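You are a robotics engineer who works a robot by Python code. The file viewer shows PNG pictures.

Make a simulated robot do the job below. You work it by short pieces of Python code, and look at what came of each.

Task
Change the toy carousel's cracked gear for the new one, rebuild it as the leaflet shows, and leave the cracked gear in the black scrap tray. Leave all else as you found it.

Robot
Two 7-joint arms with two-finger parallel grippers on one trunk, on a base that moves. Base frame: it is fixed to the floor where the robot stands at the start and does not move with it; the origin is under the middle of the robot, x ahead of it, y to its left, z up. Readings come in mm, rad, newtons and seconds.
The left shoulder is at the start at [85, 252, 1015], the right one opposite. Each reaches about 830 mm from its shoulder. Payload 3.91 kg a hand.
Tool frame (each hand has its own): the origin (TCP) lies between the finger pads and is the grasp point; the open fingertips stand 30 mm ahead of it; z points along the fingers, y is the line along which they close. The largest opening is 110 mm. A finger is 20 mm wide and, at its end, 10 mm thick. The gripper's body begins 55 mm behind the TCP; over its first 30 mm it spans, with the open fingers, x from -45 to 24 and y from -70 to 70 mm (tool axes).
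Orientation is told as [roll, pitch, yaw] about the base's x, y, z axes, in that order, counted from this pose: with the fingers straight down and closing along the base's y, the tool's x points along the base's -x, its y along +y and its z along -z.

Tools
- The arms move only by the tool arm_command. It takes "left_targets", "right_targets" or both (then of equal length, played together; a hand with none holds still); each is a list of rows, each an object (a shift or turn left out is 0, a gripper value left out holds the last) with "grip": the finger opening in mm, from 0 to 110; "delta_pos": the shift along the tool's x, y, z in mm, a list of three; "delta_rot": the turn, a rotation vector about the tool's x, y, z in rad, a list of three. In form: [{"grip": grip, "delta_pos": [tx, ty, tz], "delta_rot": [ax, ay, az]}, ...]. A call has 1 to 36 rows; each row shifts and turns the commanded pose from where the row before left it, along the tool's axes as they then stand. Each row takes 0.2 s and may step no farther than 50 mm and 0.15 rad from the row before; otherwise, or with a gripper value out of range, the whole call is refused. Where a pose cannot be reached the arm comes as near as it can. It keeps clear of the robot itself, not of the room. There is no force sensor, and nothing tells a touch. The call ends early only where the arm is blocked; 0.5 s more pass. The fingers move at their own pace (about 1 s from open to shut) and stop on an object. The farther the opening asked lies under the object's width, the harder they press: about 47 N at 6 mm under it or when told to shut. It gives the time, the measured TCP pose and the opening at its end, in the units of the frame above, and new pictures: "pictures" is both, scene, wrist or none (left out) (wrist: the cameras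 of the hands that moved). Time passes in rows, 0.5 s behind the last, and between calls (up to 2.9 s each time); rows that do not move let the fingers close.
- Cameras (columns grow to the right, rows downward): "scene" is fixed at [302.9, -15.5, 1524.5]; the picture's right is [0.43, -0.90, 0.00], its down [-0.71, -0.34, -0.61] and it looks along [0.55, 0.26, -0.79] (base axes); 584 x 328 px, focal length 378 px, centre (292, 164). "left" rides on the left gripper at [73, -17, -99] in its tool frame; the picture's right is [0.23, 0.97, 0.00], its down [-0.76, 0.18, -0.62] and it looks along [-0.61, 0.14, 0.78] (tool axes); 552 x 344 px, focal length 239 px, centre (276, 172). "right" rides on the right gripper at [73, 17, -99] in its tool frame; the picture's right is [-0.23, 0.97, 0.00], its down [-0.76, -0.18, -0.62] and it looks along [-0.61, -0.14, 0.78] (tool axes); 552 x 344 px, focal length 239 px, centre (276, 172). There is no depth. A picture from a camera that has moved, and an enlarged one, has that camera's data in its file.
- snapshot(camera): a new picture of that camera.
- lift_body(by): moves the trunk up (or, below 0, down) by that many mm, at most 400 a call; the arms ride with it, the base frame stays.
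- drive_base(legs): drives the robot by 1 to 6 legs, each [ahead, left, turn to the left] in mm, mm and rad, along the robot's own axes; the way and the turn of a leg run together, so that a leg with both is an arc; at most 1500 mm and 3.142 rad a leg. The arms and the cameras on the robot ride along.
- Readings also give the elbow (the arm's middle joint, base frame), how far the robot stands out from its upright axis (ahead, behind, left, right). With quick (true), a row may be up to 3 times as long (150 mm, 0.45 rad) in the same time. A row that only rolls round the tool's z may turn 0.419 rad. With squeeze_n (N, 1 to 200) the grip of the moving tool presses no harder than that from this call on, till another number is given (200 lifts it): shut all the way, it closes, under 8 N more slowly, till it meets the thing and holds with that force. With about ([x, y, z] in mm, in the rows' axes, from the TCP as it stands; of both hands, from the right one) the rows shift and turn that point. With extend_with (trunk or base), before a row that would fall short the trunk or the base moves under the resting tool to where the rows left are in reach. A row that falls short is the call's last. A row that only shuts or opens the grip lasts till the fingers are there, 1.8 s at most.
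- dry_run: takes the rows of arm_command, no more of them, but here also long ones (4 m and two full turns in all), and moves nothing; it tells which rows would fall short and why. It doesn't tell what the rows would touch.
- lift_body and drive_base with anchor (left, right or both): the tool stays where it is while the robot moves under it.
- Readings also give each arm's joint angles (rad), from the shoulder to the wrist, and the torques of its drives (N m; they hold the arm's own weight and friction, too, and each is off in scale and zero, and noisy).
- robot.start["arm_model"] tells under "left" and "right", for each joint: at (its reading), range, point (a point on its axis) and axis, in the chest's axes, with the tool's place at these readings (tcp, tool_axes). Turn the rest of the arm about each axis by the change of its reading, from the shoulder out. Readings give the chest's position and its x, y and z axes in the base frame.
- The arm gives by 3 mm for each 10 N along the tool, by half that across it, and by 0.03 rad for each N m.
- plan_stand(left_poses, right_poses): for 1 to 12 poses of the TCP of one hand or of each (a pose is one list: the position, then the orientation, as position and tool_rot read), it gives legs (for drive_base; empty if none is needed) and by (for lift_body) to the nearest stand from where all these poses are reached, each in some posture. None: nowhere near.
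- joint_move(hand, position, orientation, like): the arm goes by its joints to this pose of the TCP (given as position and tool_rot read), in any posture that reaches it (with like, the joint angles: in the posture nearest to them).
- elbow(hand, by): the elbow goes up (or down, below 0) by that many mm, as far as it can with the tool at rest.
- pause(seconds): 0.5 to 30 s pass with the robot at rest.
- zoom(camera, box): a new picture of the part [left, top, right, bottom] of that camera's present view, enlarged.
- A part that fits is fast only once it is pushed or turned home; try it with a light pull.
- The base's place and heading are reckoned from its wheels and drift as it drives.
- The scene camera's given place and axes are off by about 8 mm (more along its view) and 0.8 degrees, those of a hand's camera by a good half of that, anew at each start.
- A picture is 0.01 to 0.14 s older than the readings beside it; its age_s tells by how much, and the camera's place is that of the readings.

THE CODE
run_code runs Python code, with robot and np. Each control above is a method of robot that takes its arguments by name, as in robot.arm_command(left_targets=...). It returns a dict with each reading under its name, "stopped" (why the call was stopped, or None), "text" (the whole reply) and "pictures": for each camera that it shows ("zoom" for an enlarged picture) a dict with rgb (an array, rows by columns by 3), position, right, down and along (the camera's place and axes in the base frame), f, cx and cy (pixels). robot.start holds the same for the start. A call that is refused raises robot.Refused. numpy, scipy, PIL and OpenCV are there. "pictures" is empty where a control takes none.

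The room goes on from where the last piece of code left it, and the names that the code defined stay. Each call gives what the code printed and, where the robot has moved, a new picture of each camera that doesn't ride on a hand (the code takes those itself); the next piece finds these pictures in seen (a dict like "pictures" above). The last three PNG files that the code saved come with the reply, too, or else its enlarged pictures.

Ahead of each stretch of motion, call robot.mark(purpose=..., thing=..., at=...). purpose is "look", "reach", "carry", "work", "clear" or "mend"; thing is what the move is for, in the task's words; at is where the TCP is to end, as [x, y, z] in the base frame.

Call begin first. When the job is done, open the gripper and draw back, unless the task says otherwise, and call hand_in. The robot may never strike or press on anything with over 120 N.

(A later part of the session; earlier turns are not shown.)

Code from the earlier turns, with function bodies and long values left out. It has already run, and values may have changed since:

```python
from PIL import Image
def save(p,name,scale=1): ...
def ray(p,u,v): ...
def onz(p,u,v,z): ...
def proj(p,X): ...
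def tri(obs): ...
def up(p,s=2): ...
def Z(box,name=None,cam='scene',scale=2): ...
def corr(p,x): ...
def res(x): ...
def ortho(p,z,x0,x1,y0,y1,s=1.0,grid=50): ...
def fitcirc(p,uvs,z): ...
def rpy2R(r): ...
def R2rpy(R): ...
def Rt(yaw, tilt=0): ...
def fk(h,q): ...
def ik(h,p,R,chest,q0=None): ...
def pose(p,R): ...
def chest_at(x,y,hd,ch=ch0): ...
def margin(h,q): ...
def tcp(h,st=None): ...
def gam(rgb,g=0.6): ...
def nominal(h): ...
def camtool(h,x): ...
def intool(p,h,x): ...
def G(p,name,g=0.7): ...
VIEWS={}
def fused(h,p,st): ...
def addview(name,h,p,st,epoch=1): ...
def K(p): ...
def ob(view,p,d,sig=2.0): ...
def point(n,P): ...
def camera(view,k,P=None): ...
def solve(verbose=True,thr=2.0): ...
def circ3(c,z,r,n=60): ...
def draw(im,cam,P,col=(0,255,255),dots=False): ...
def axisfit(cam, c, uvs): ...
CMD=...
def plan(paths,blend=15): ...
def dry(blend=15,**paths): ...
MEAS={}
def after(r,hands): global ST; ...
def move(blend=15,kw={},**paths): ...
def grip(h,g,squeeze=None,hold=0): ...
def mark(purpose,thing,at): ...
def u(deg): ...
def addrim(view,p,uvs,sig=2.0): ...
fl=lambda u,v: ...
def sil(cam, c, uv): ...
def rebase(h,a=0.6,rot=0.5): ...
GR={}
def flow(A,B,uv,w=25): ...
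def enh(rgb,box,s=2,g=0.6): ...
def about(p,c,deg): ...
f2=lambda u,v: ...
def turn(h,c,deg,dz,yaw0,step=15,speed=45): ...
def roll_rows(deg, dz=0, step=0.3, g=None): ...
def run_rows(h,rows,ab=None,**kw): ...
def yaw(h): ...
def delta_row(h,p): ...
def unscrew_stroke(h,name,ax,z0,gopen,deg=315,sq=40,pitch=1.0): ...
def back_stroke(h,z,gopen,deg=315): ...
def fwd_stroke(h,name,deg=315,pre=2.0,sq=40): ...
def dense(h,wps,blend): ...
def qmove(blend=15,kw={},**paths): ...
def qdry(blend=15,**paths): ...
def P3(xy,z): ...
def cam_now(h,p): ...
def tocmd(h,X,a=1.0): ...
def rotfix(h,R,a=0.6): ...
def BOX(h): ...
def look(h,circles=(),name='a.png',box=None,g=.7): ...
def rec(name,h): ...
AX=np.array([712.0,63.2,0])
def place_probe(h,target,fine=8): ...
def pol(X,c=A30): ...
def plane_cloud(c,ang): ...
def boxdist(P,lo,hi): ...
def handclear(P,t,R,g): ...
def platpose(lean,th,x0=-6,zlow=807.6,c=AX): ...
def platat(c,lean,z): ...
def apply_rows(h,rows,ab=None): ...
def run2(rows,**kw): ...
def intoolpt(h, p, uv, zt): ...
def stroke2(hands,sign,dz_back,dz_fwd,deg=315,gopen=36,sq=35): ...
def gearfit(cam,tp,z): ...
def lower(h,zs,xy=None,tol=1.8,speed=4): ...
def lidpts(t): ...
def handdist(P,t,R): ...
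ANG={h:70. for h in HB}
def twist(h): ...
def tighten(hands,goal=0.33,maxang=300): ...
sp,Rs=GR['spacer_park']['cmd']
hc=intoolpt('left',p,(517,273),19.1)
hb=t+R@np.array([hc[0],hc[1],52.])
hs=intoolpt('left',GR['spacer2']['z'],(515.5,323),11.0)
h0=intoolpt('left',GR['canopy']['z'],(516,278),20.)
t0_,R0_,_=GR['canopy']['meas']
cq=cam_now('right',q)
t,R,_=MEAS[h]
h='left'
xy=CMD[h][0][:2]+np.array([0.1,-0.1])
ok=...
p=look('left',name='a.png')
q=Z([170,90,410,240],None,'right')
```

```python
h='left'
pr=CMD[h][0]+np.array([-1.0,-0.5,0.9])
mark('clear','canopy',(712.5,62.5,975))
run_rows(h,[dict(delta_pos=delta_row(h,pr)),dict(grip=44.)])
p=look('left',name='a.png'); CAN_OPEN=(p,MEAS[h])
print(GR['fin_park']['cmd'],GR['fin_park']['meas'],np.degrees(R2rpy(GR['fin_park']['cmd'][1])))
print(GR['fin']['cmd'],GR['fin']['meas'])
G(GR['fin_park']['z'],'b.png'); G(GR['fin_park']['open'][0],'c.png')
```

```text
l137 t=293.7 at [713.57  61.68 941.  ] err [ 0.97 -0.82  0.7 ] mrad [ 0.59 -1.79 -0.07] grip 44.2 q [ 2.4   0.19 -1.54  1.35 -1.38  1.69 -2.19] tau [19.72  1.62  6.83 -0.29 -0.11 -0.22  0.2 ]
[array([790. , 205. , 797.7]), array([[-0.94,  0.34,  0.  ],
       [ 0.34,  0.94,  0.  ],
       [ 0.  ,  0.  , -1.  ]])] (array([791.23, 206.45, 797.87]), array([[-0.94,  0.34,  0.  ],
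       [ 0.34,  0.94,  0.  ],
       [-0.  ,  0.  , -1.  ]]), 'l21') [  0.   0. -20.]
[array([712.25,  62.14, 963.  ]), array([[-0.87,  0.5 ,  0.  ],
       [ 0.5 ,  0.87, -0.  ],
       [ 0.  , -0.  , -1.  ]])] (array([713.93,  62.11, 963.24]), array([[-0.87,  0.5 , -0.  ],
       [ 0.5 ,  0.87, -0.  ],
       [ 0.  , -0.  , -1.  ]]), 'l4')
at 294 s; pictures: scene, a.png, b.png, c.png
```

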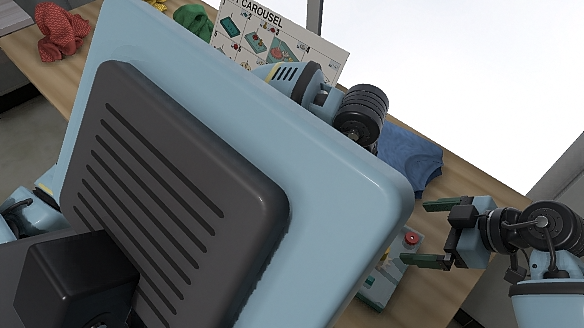

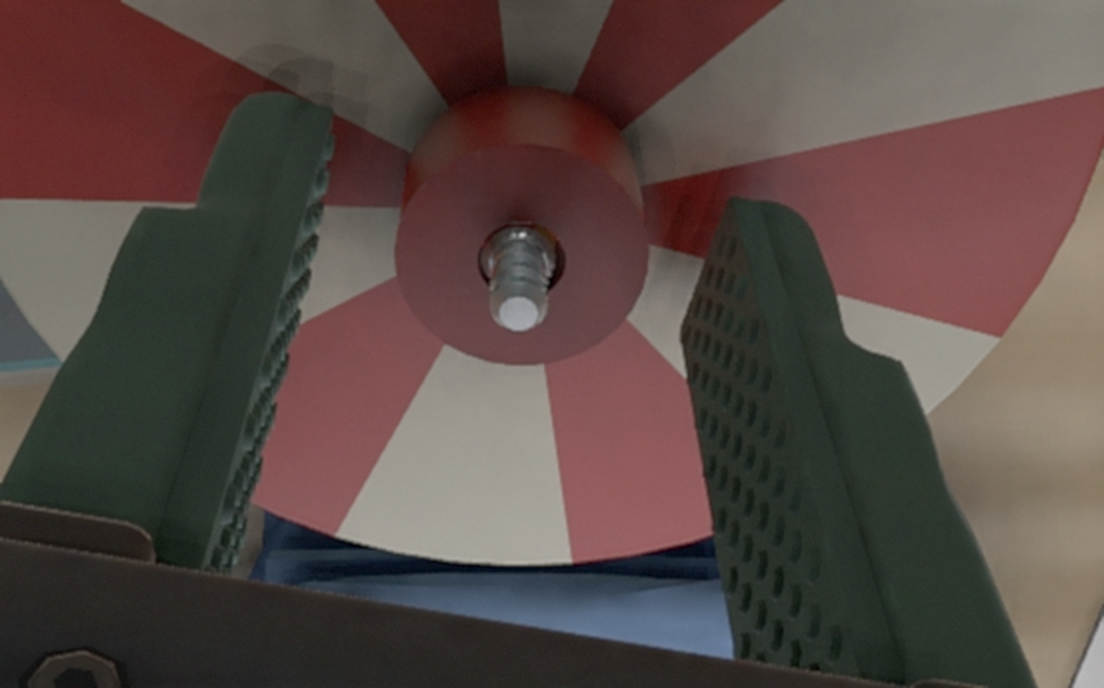

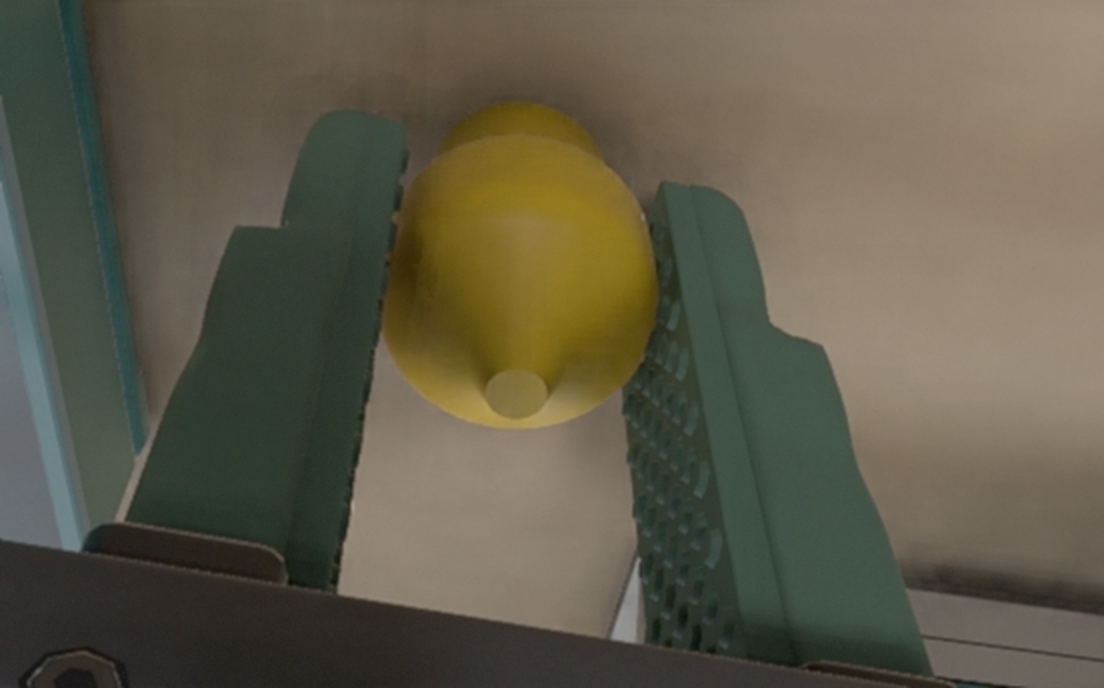

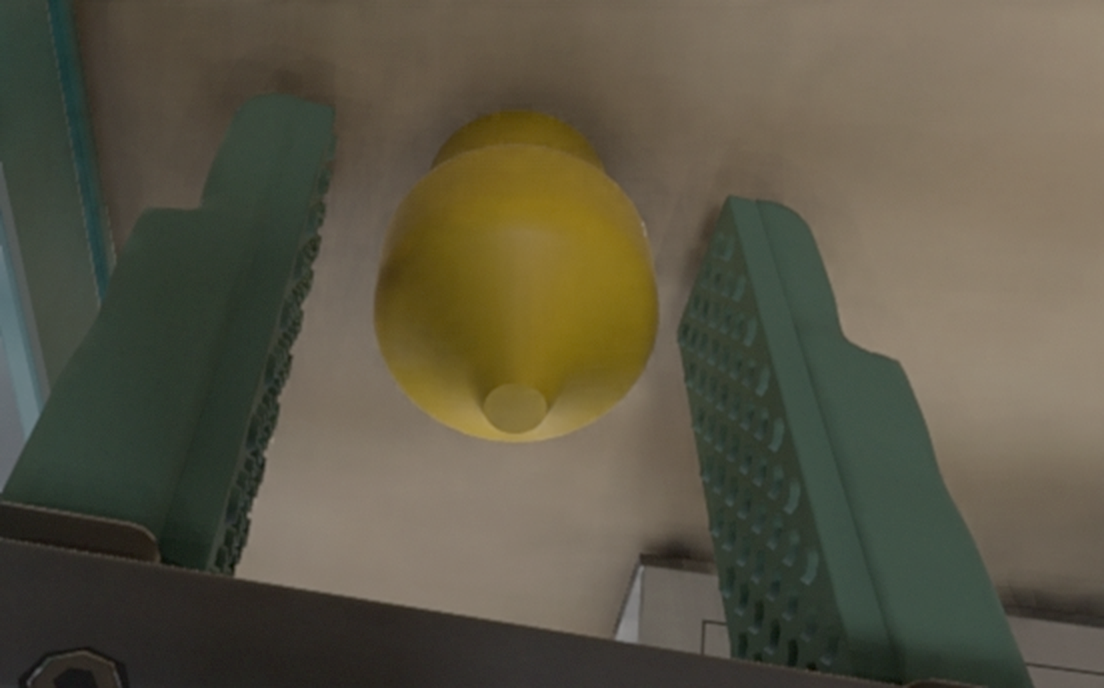

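```python
h='left'
Rf=Rt(-20); fp=np.array([791.0,205.9])
rim=np.vstack([circ3(AX,z,r_) for z,r_ in [(888,76),(892,76),(900,45),(921,14),(931.6,4)]])
pz=CMD[h][0].copy()
path=[(P3(pz[:2],972),Rs,44,22),(np.array([775,175,975.]),Rt(-23),44,45),(P3(fp,920),Rf,44,40),(P3(fp,842),Rf,44,30)]
o,poses=plan({'left':path},12)
print([round(handdist(rim,a[0],a[1]),1) for a in poses['left']], [round(handdist(rim,P3(fp,z),Rf),1) for z in (830,810,798)])
dry(left=path)
print(GR['fin_park']['open'][1])
```

```text
[np.float64(0.0), np.float64(6.0), np.float64(10.9), np.float64(23.1), np.float64(49.3), np.float64(45.1), np.float64(42.8), np.float64(48.1), np.float64(39.3), np.float64(20.8), np.float64(16.0)] [np.float64(15.2), np.float64(15.2), np.float64(15.2)]
11 rows: every row is in reach
(array([791.34, 205.46, 795.18]), array([[-0.94,  0.35,  0.01],
       [ 0.35,  0.94, -0.  ],
       [-0.  ,  0.  , -1.  ]]), 'l22')
at 294 s; pictures: scene
```

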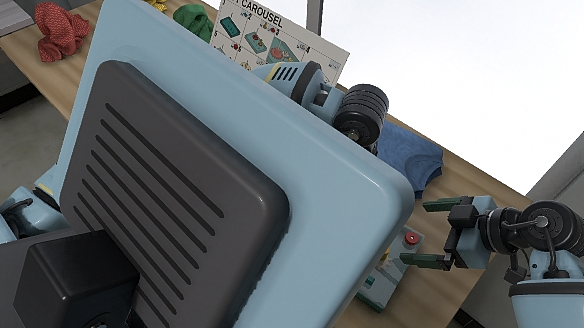

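```python
path=[(P3(pz[:2],980),Rs,44,24),(np.array([775,175,978.]),Rt(-23),44,45),(P3(fp,920),Rf,44,40),(P3(fp,838),Rf,44,30)]
mark('reach','finial',P3(fp,799))
move(left=path,blend=12)
p=look('left',name='a.png',box=[225,60,335,170]); FA=(p,MEAS['left'])
q=Z([170,60,410,210],None,'right'); Image.fromarray(gam(q['rgb'],.7)[::-1,::-1]).save('b.png')
```

```text
l138 t=296.3 at [790.64 205.79 838.5 ] err [-0.36 -0.11  0.5 ] mrad [1.35 0.95 4.07] grip 44.2 q [ 2.23  0.58 -1.62  1.52 -1.53  1.56 -2.24] tau [19.53  1.49  7.41  0.73 -0.17 -0.24  0.23]
at 296 s; pictures: scene, a.png, b.png
```

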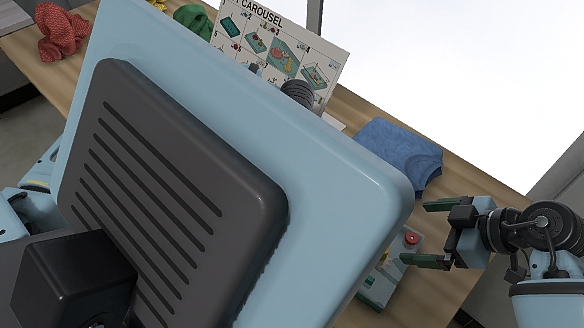

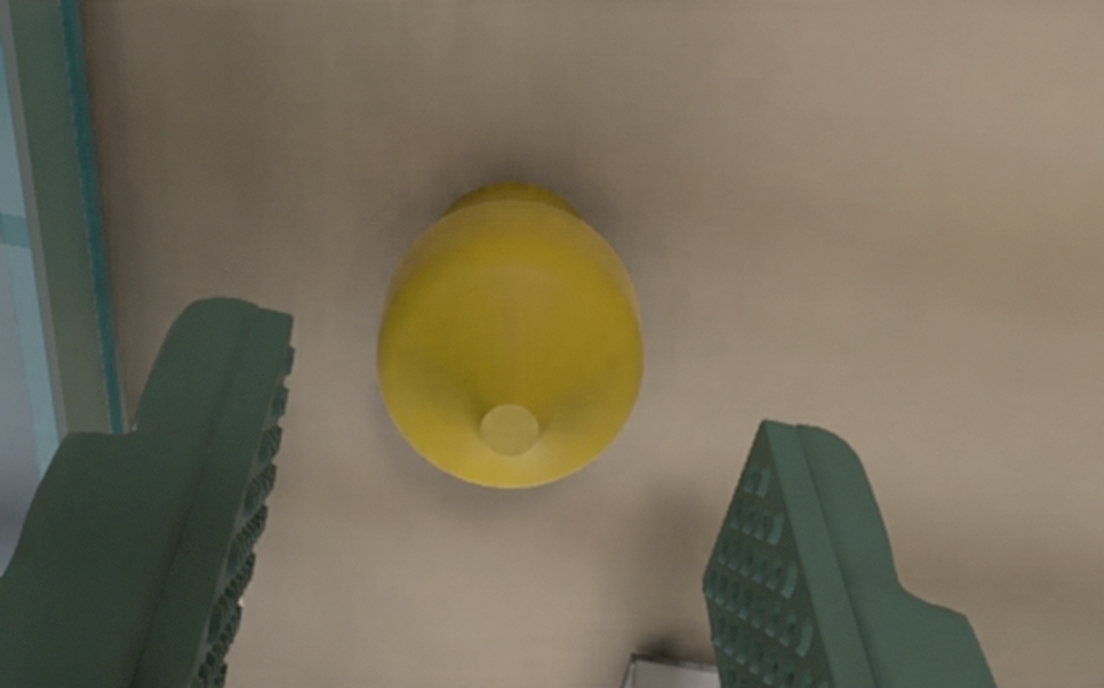

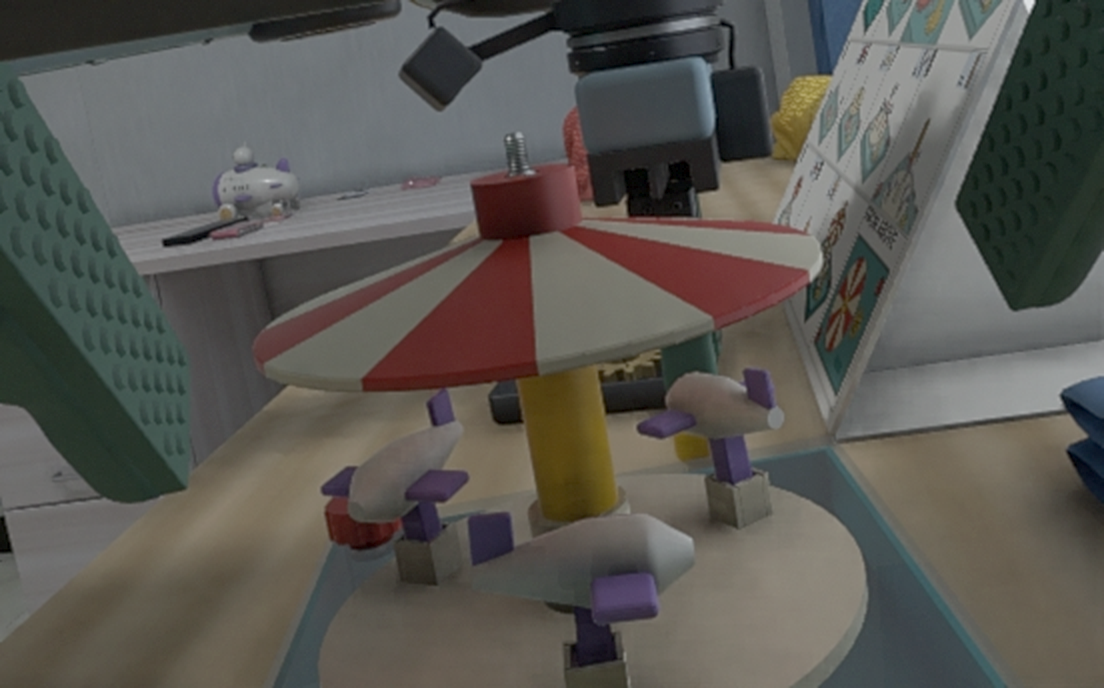

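```python
cA=camera(FA[1][2],K(FA[0])); po,mo=GR['fin_park']['open']; cB=camera(mo[2],K(po))
def tri2(rs):
    A=np.zeros((3,3));b=np.zeros(3)
    for o,d in rs:
        d=d/np.linalg.norm(d); M=np.eye(3)-np.outer(d,d); A+=M;b+=M@o
    return np.linalg.solve(A,b)
X=tri2([ray(cA,510,430),ray(cB,515,408.5)]); print('tip',X)
for z in (799,800,801,802,803,804): print(z,onz(cA,510,430,z),onz(cB,515,408.5,z), intoolpt('left',GR['fin_park']['z'],(516.5,394),797.87-z))
# base front edge
print(onz(cA,512,182,758.7),onz(cB,520,111,758.7))
```

```text
tip [794.13 205.16 796.55]
799 [792.86 205.42 799.  ] [792.27 205.32 799.  ] [-1.17  0.38 -1.13]
800 [792.34 205.49 800.  ] [791.51 205.43 800.  ] [-0.45  0.22 -2.13]
801 [791.82 205.56 801.  ] [790.75 205.53 801.  ] [ 0.27  0.06 -3.13]
802 [791.29 205.62 802.  ] [790.   205.63 802.  ] [ 0.99 -0.1  -4.13]
803 [790.77 205.69 803.  ] [789.24 205.74 803.  ] [ 1.71 -0.26 -5.13]
804 [790.24 205.76 804.  ] [788.49 205.84 804.  ] [ 2.43 -0.42 -6.13]
[781.03 206.85 758.7 ] [780.33 207.13 758.7 ]
at 296 s; pictures: none, as the robot has not moved
```

```python
def ymask(p):
    a=p['rgb'].astype(float); return (a[...,0]+a[...,1])/2-a[...,2]
def topedge(p,us,v0,v1):
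    m=ymask(p); a=p['rgb'].astype(float); s=m/((a[...,0]+a[...,1])/2+1); out=[]
    for u_ in us:
        c=s[v0:v1,u_-1:u_+2].mean(1); lo=c[:5].mean(); hi=np.percentile(c,90); i=np.argmax(c>(lo+hi)/2); out.append((u_,v0+i-0.5))
    return out
def fitc(P):
    P=np.array(P)[:,:2]; A=np.c_[2*P,np.ones(len(P))]; s=np.linalg.lstsq(A,(P**2).sum(1),rcond=None)[0]; r=np.sqrt(s[2]+s[0]**2+s[1]**2); return s[:2],r,np.std(np.linalg.norm(P-s[:2],axis=1))
for nm,pp,cc,us,v0,v1 in [('B',po,cB,range(440,600,6),80,200),('A',FA[0],cA,range(455,575,5),150,240),('G',GR['fin_park']['z'],camera('l21',K(GR['fin_park']['z'])),range(446,596,6),70,190)]:
    e=topedge(pp,us,v0,v1); print(nm,fitc([onz(cc,a,b,758.7) for a,b in e]))
print(GR['fin_park']['meas'][0])
```

```text
B (array([790.63, 205.52]), np.float64(10.611282612100696), np.float64(0.04518998881101611))
A (array([791.41, 205.55]), np.float64(10.56572162862677), np.float64(0.04412815291014912))
G (array([790.75, 206.59]), np.float64(10.705767220036678), np.float64(0.04798157561978431))
[791.23 206.45 797.87]
at 296 s; pictures: none, as the robot has not moved
```

```python
h='left'
tgt=tocmd(h,[791.3,205.55,799.0],a=0.7)
move(left=[(P3(tgt[:2],812),Rf,44,14),(tgt,Rf,44,7)])
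p=look('left',name='a.png'); cc=cam_now(h,p)
e=topedge(p,range(446,596,6),70,190); c,r_,sd=fitc([onz(cc,a,b,758.7) for a,b in e]); t,R,_=MEAS[h]
print(c,r_,sd,'in tool',R.T@(P3(c,758.7)-t))
```

```text
l139 t=297.9 at [790.96 205.13 798.98] err [-0.59 -0.49  0.32] mrad [0.43 0.68 2.49] grip 44.2 q [ 2.16  0.57 -1.64  1.51 -1.58  1.5  -2.24] tau [19.97  1.71  7.45  1.04 -0.14 -0.15  0.21]
[790.87 205.51] 10.644851000854167 0.046991432894317016 in tool [ 0.19  0.32 40.28]
at 298 s; pictures: scene, a.png
```

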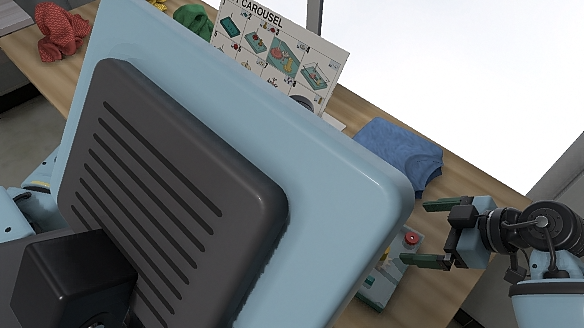

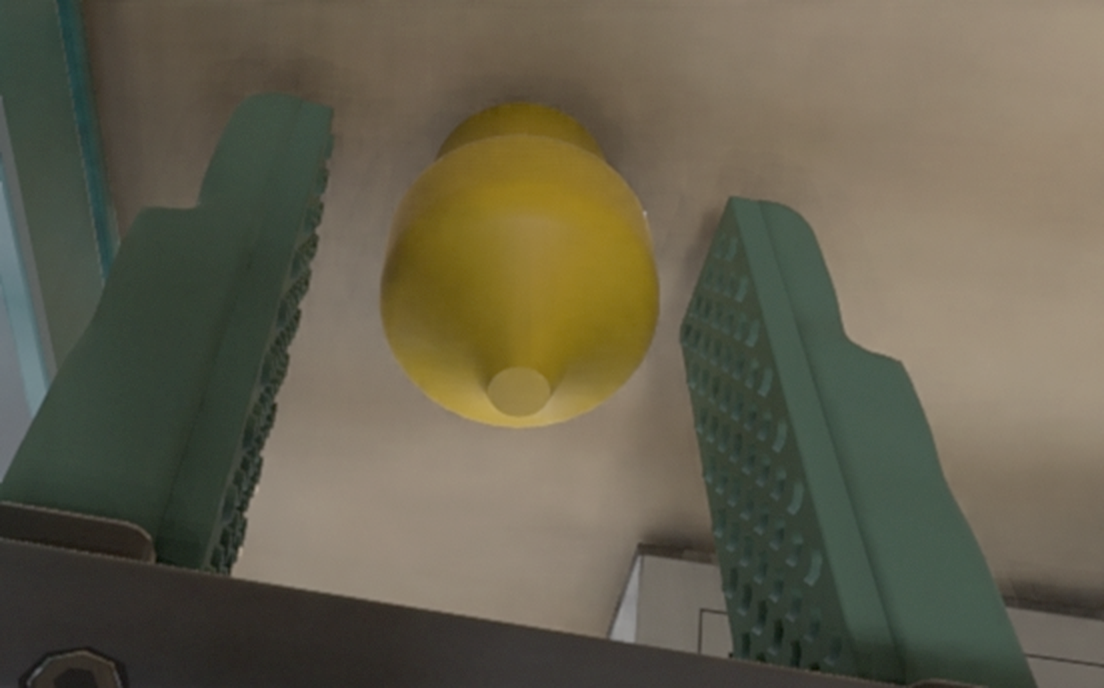

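```python
h='left'
grip(h,0,squeeze=35)
rec('fin2',h); p=GR['fin2']['z']; G(p,'c.png'); cc=cam_now(h,p)
e=topedge(p,range(446,596,6),70,190); c,r_,sd=fitc([onz(cc,a,b,758.7) for a,b in e]); t,R,_=MEAS[h]
FT=R.T@(P3(c,758.7)-t); print('foot in tool',FT)
MX=np.array([712.6,62.4])
pz=CMD[h][0].copy()
path=[(P3(pz[:2],850),Rf,0,28),(P3(pz[:2],935),Rf,0,45),(np.array([765,160,988.]),Rt(30),0,45),(np.array([732,98,990.]),Rt(150),0,45),(P3(MX,987),Rt(245),0,45),(P3(MX,977),Rt(250),0,6)]
qdry(left=path)
```

```text
l140 t=299.3 at [791.06 205.18 798.93] err [-0.49 -0.44  0.27] mrad [0.41 0.65 2.59] grip 28.4 q [ 2.16  0.57 -1.64  1.51 -1.58  1.5  -2.24] tau [19.52  1.27  7.37  0.7  -0.14 -0.17  0.2 ]
foot in tool [ 0.14 -0.04 40.23]
21 rows: every row is in reach
at 299 s; pictures: scene, c.png
```

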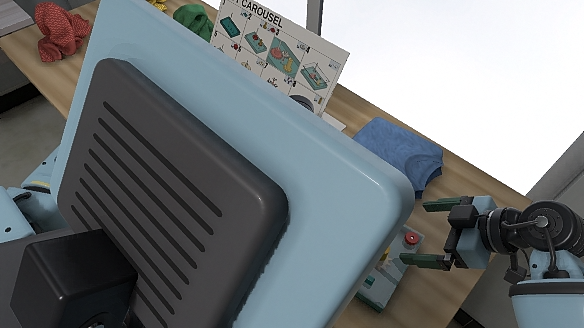

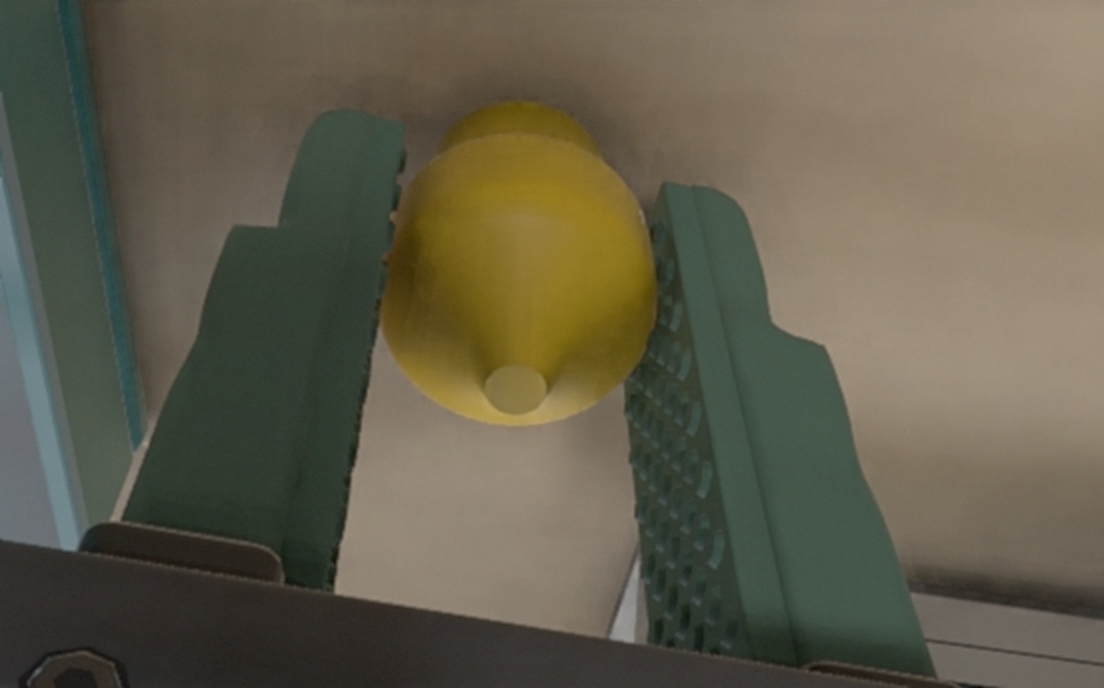

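```python
mark('carry','finial',P3(MX,967))
qmove(left=path,blend=15)
p=look('left',name='a.png')
q=Z([255,165,345,225],None,'right'); Image.fromarray(gam(q['rgb'],.7)[::-1,::-1]).save('b.png')
t,R,_=MEAS['left']; print('foot',t+R@FT)
```

```text
l141 t=303.9 at [713.06  62.23 978.26] err [ 0.46 -0.17  1.26] mrad [ 2.35 -2.55  0.21] grip 28.4 q [ 2.75  0.13 -1.97  1.29 -0.94  1.46  2.55] tau [18.31  4.32  5.65 -2.91 -0.23 -0.24  0.16]
foot [713.17  62.47 938.03]
at 304 s; pictures: scene, a.png, b.png
```

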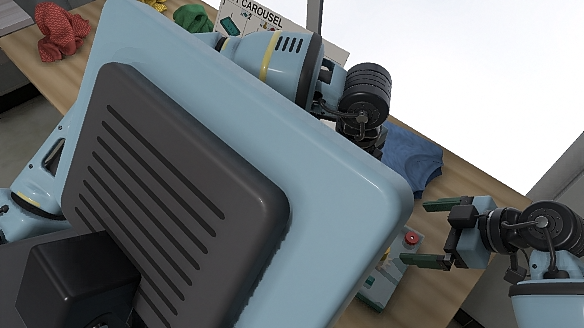

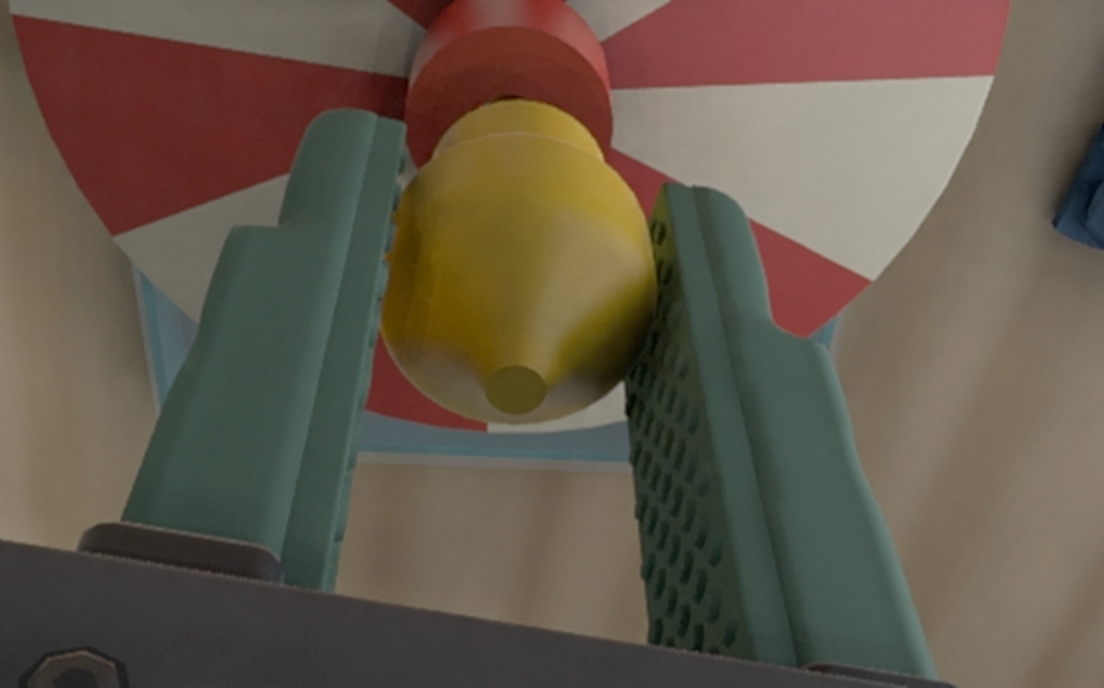

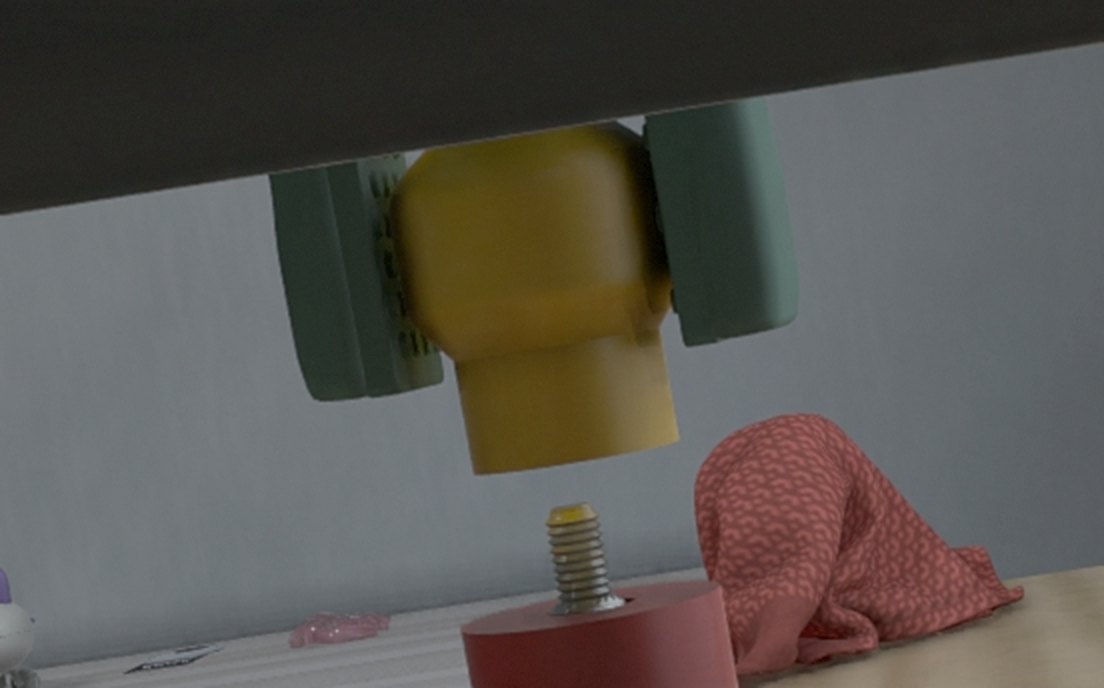

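```python
pz_=look('left',name='a.png',box=[245,65,305,125]); cc=cam_now('left',pz_)
p=look('left',name=None); c0=cam_now('left',p)
pts=[(407,110),(412,85),(425,60),(450,39),(480,28),(510,26),(545,31),(575,48),(598,72),(610,100),(612,130)]
for z in (920,921,922,923): print(z,fitc([onz(c0,a,b,z) for a,b in pts]))
# same hub as seen when the canopy was let go
pc,mc=CAN_OPEN; c1=camera(mc[2],K(pc))
pts1=[(395,250),(405,207),(440,165),(480,149),(522,144),(570,152),(615,180),(643,222),(648,260),(630,315),(585,350),(522,364),(460,353),(415,315)]
for z in (920,921,922,923): print(z,fitc([onz(c1,a,b,z) for a,b in pts1]), onz(c1,518,313,z+11))
```

```text
920 (array([711.83,  61.98]), np.float64(13.865533169414764), np.float64(0.1378101842270399))
921 (array([711.89,  62.43]), np.float64(13.778034648679956), np.float64(0.13694053232664327))
922 (array([711.96,  62.88]), np.float64(13.690536127898417), np.float64(0.13607088042649607))
923 (array([712.02,  63.33]), np.float64(13.603037607133029), np.float64(0.13520122852623742))
920 (array([713.13,  62.33]), np.float64(14.006824232055013), np.float64(0.1289312683949659)) [712.74  62.14 931.  ]
921 (array([712.57,  62.5 ]), np.float64(13.890974756477185), np.float64(0.12786488678119054)) [712.13  62.33 932.  ]
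922 (array([712.01,  62.67]), np.float64(13.775125280938369), np.float64(0.12679850516747943)) [711.51  62.53 933.  ]
923 (array([711.44,  62.84]), np.float64(13.659275805359304), np.float64(0.12573212355375019)) [710.89  62.72 934.  ]
at 304 s; pictures: a.png
```

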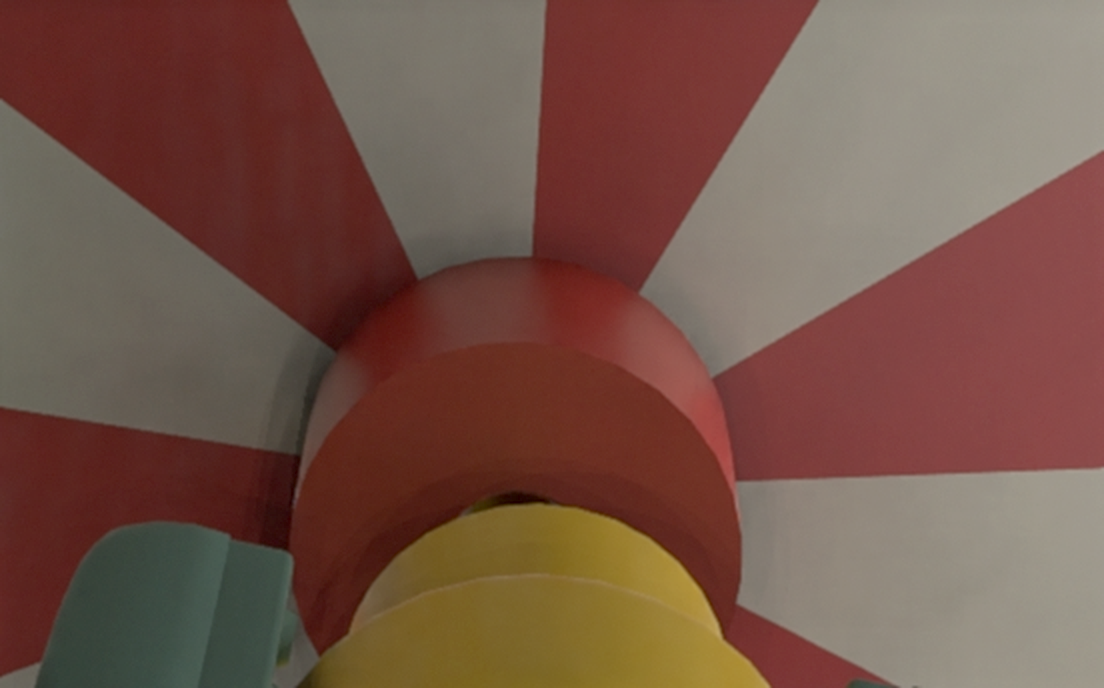

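```python
h='left'
xy=CMD[h][0][:2]+np.array([-1.2,0.0])
ok=lower(h,[973.5],xy=xy,speed=2.5)
q=Z([255,160,345,220],None,'right'); Image.fromarray(gam(q['rgb'],.7)[::-1,::-1]).save('b.png')
t,R,_=MEAS['left']; print('foot',t+R@FT)
```

```text
l142 t=304.7 at [711.4   62.19 973.99] err [ 0.   -0.21  1.09] mrad [ 2.68 -0.65 -2.26] grip 28.4 q [ 2.75  0.13 -1.97  1.31 -0.95  1.45  2.56] tau [18.69  3.2   5.6  -3.52 -0.17 -0.14  0.18]
foot [711.44  62.44 933.76]
at 305 s; pictures: scene, b.png
```

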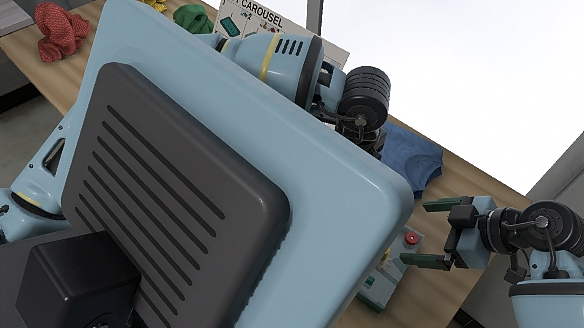

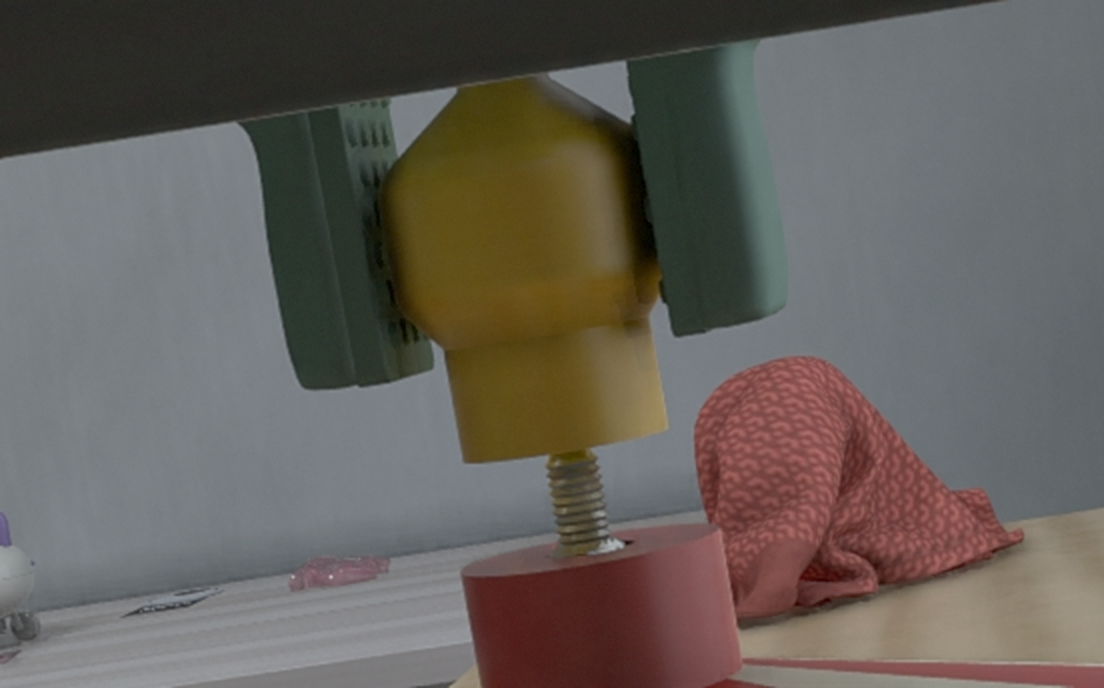

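```python
h='left'
xy=CMD[h][0][:2]+np.array([0.35,0.0])
ok=lower(h,[969.5,966.3],xy=xy,speed=2.5,tol=1.6)
q=Z([255,160,345,220],None,'right'); Image.fromarray(gam(q['rgb'],.7)[::-1,::-1]).save('b.png')
t,R,_=MEAS['left']; print(ok,'foot',t+R@FT)
p=look('left',name='a.png')
```

```text
l143 t=305.5 at [711.54  63.22 969.63] err [-0.21  0.82  0.73] mrad [ 1.77 -1.   -2.2 ] grip 28.4 q [ 2.74  0.13 -1.97  1.31 -0.95  1.45  2.56] tau [18.37  4.19  5.51 -3.36 -0.18 -0.16  0.17]
l144 t=306.2 at [711.43  61.81 967.25] err [-0.32 -0.59  1.55] mrad [ 2.23 -1.79 -3.4 ] grip 28.4 q [ 2.74  0.13 -1.97  1.32 -0.95  1.44  2.56] tau [17.68  3.88  5.06 -2.4  -0.24 -0.3   0.25]
True foot [711.51  62.05 927.02]
at 306 s; pictures: scene, b.png, a.png
```

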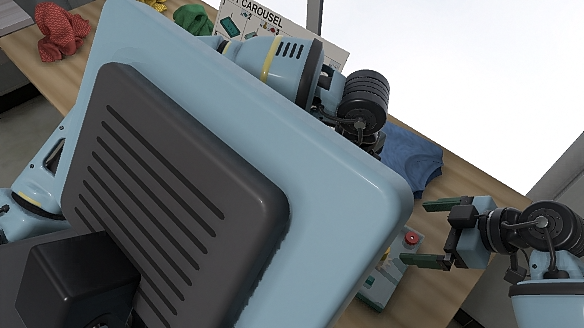

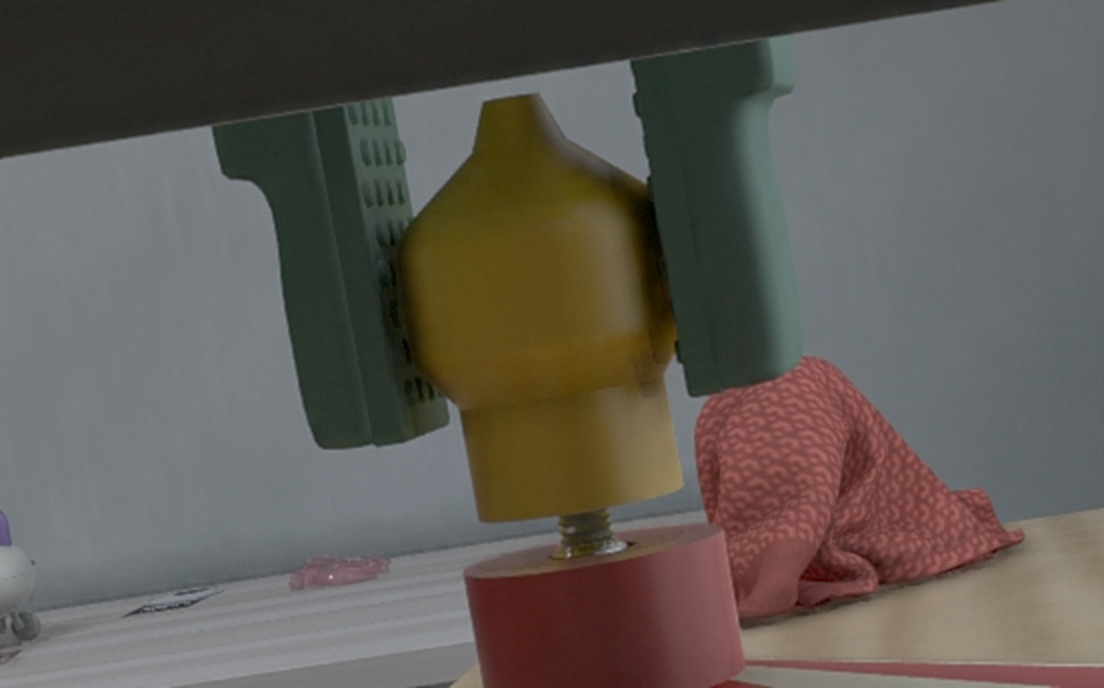

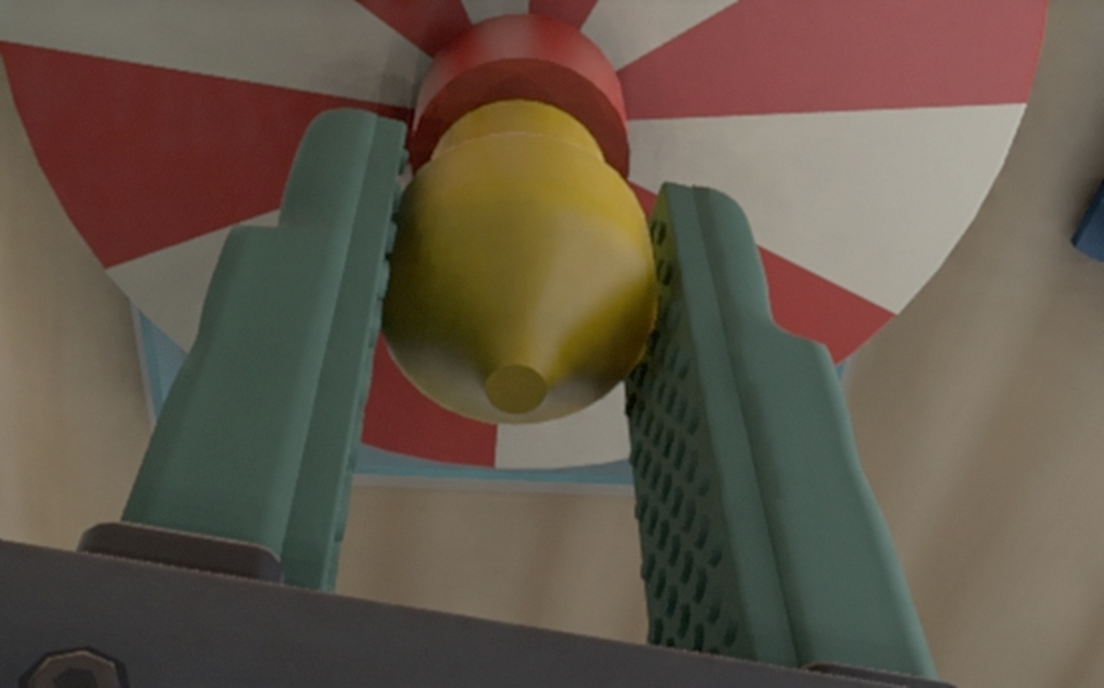

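```python
h='left'
mark('work','finial',P3(CMD[h][0][:2],963.2))
run_rows(h,roll_rows(-305,-1.2,step=0.36))
print(twist(h),yaw(h))
def side(name='b.png'):
    q=Z([255,160,345,220],None,'right'); Image.fromarray(gam(q['rgb'],.7)[::-1,::-1]).save(name); return q
side(); p=look('left',name='a.png')
```

```text
l145 t=310.1 at [711.34  61.74 966.65] err [-0.41 -0.66  2.15] mrad [-2.62 -0.31 -0.31] grip 28.4 q [ 2.41  0.18 -1.48  1.32 -1.38  1.75 -2.63] tau [17.7   2.17  5.45  0.25 -0.12 -0.21  0.21]
-0.01999999999999999 -54.99999999999996
at 310 s; pictures: scene, b.png, a.png
```

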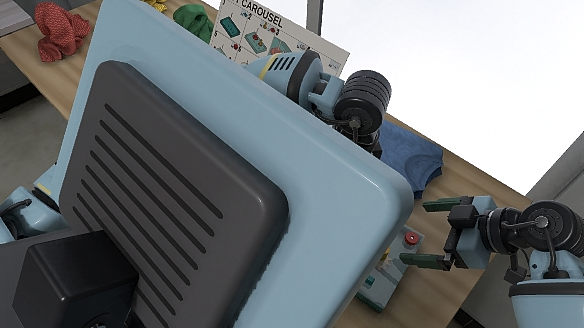

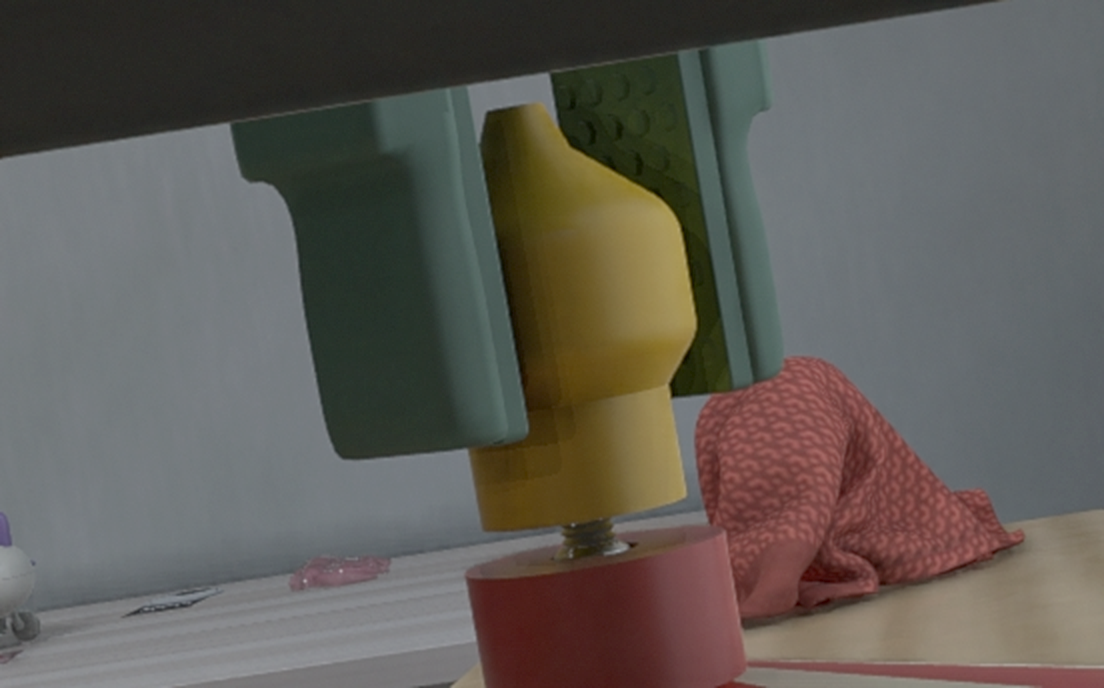

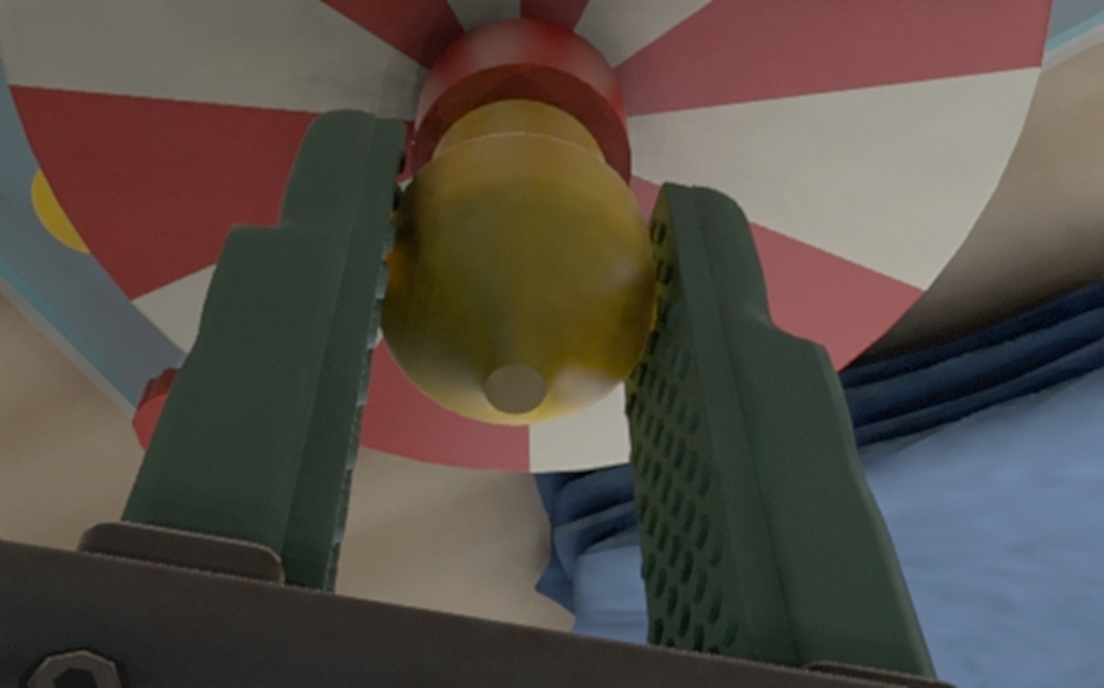

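```python
h='left'
ANG['left']=305.
for i,(db,df) in enumerate([(1.0,-1.1),(0.2,-1.0)]):
    stroke2([h],-1,{h:db},{h:df},deg=305,gopen=39,sq=35); ANG[h]+=305
    print(ANG[h],round(twist(h),2)); side('bc'[i]+'.png')
    if twist(h)>0.15: break
p=look('left',name='a.png')
```

```text
l146 t=318.1 at [711.35  61.35 965.31] err [-0.4  -1.05  0.91] mrad [-3.12 -5.05  1.34] grip 28.3 q [ 2.39  0.18 -1.46  1.32 -1.41  1.76 -2.62] tau [18.2   1.96  6.42  0.16 -0.06 -0.21  0.18]
610.0 0.01
l147 t=326.3 at [712.12  62.72 965.09] err [0.37 0.32 1.49] mrad [-3.53 -1.74  3.96] grip 28.4 q [ 2.41  0.18 -1.48  1.32 -1.39  1.75 -2.62] tau [18.2   1.41  6.33 -0.26 -0.03 -0.07  0.14]
915.0 0.05
at 326 s; pictures: scene, b.png, c.png, a.png
```

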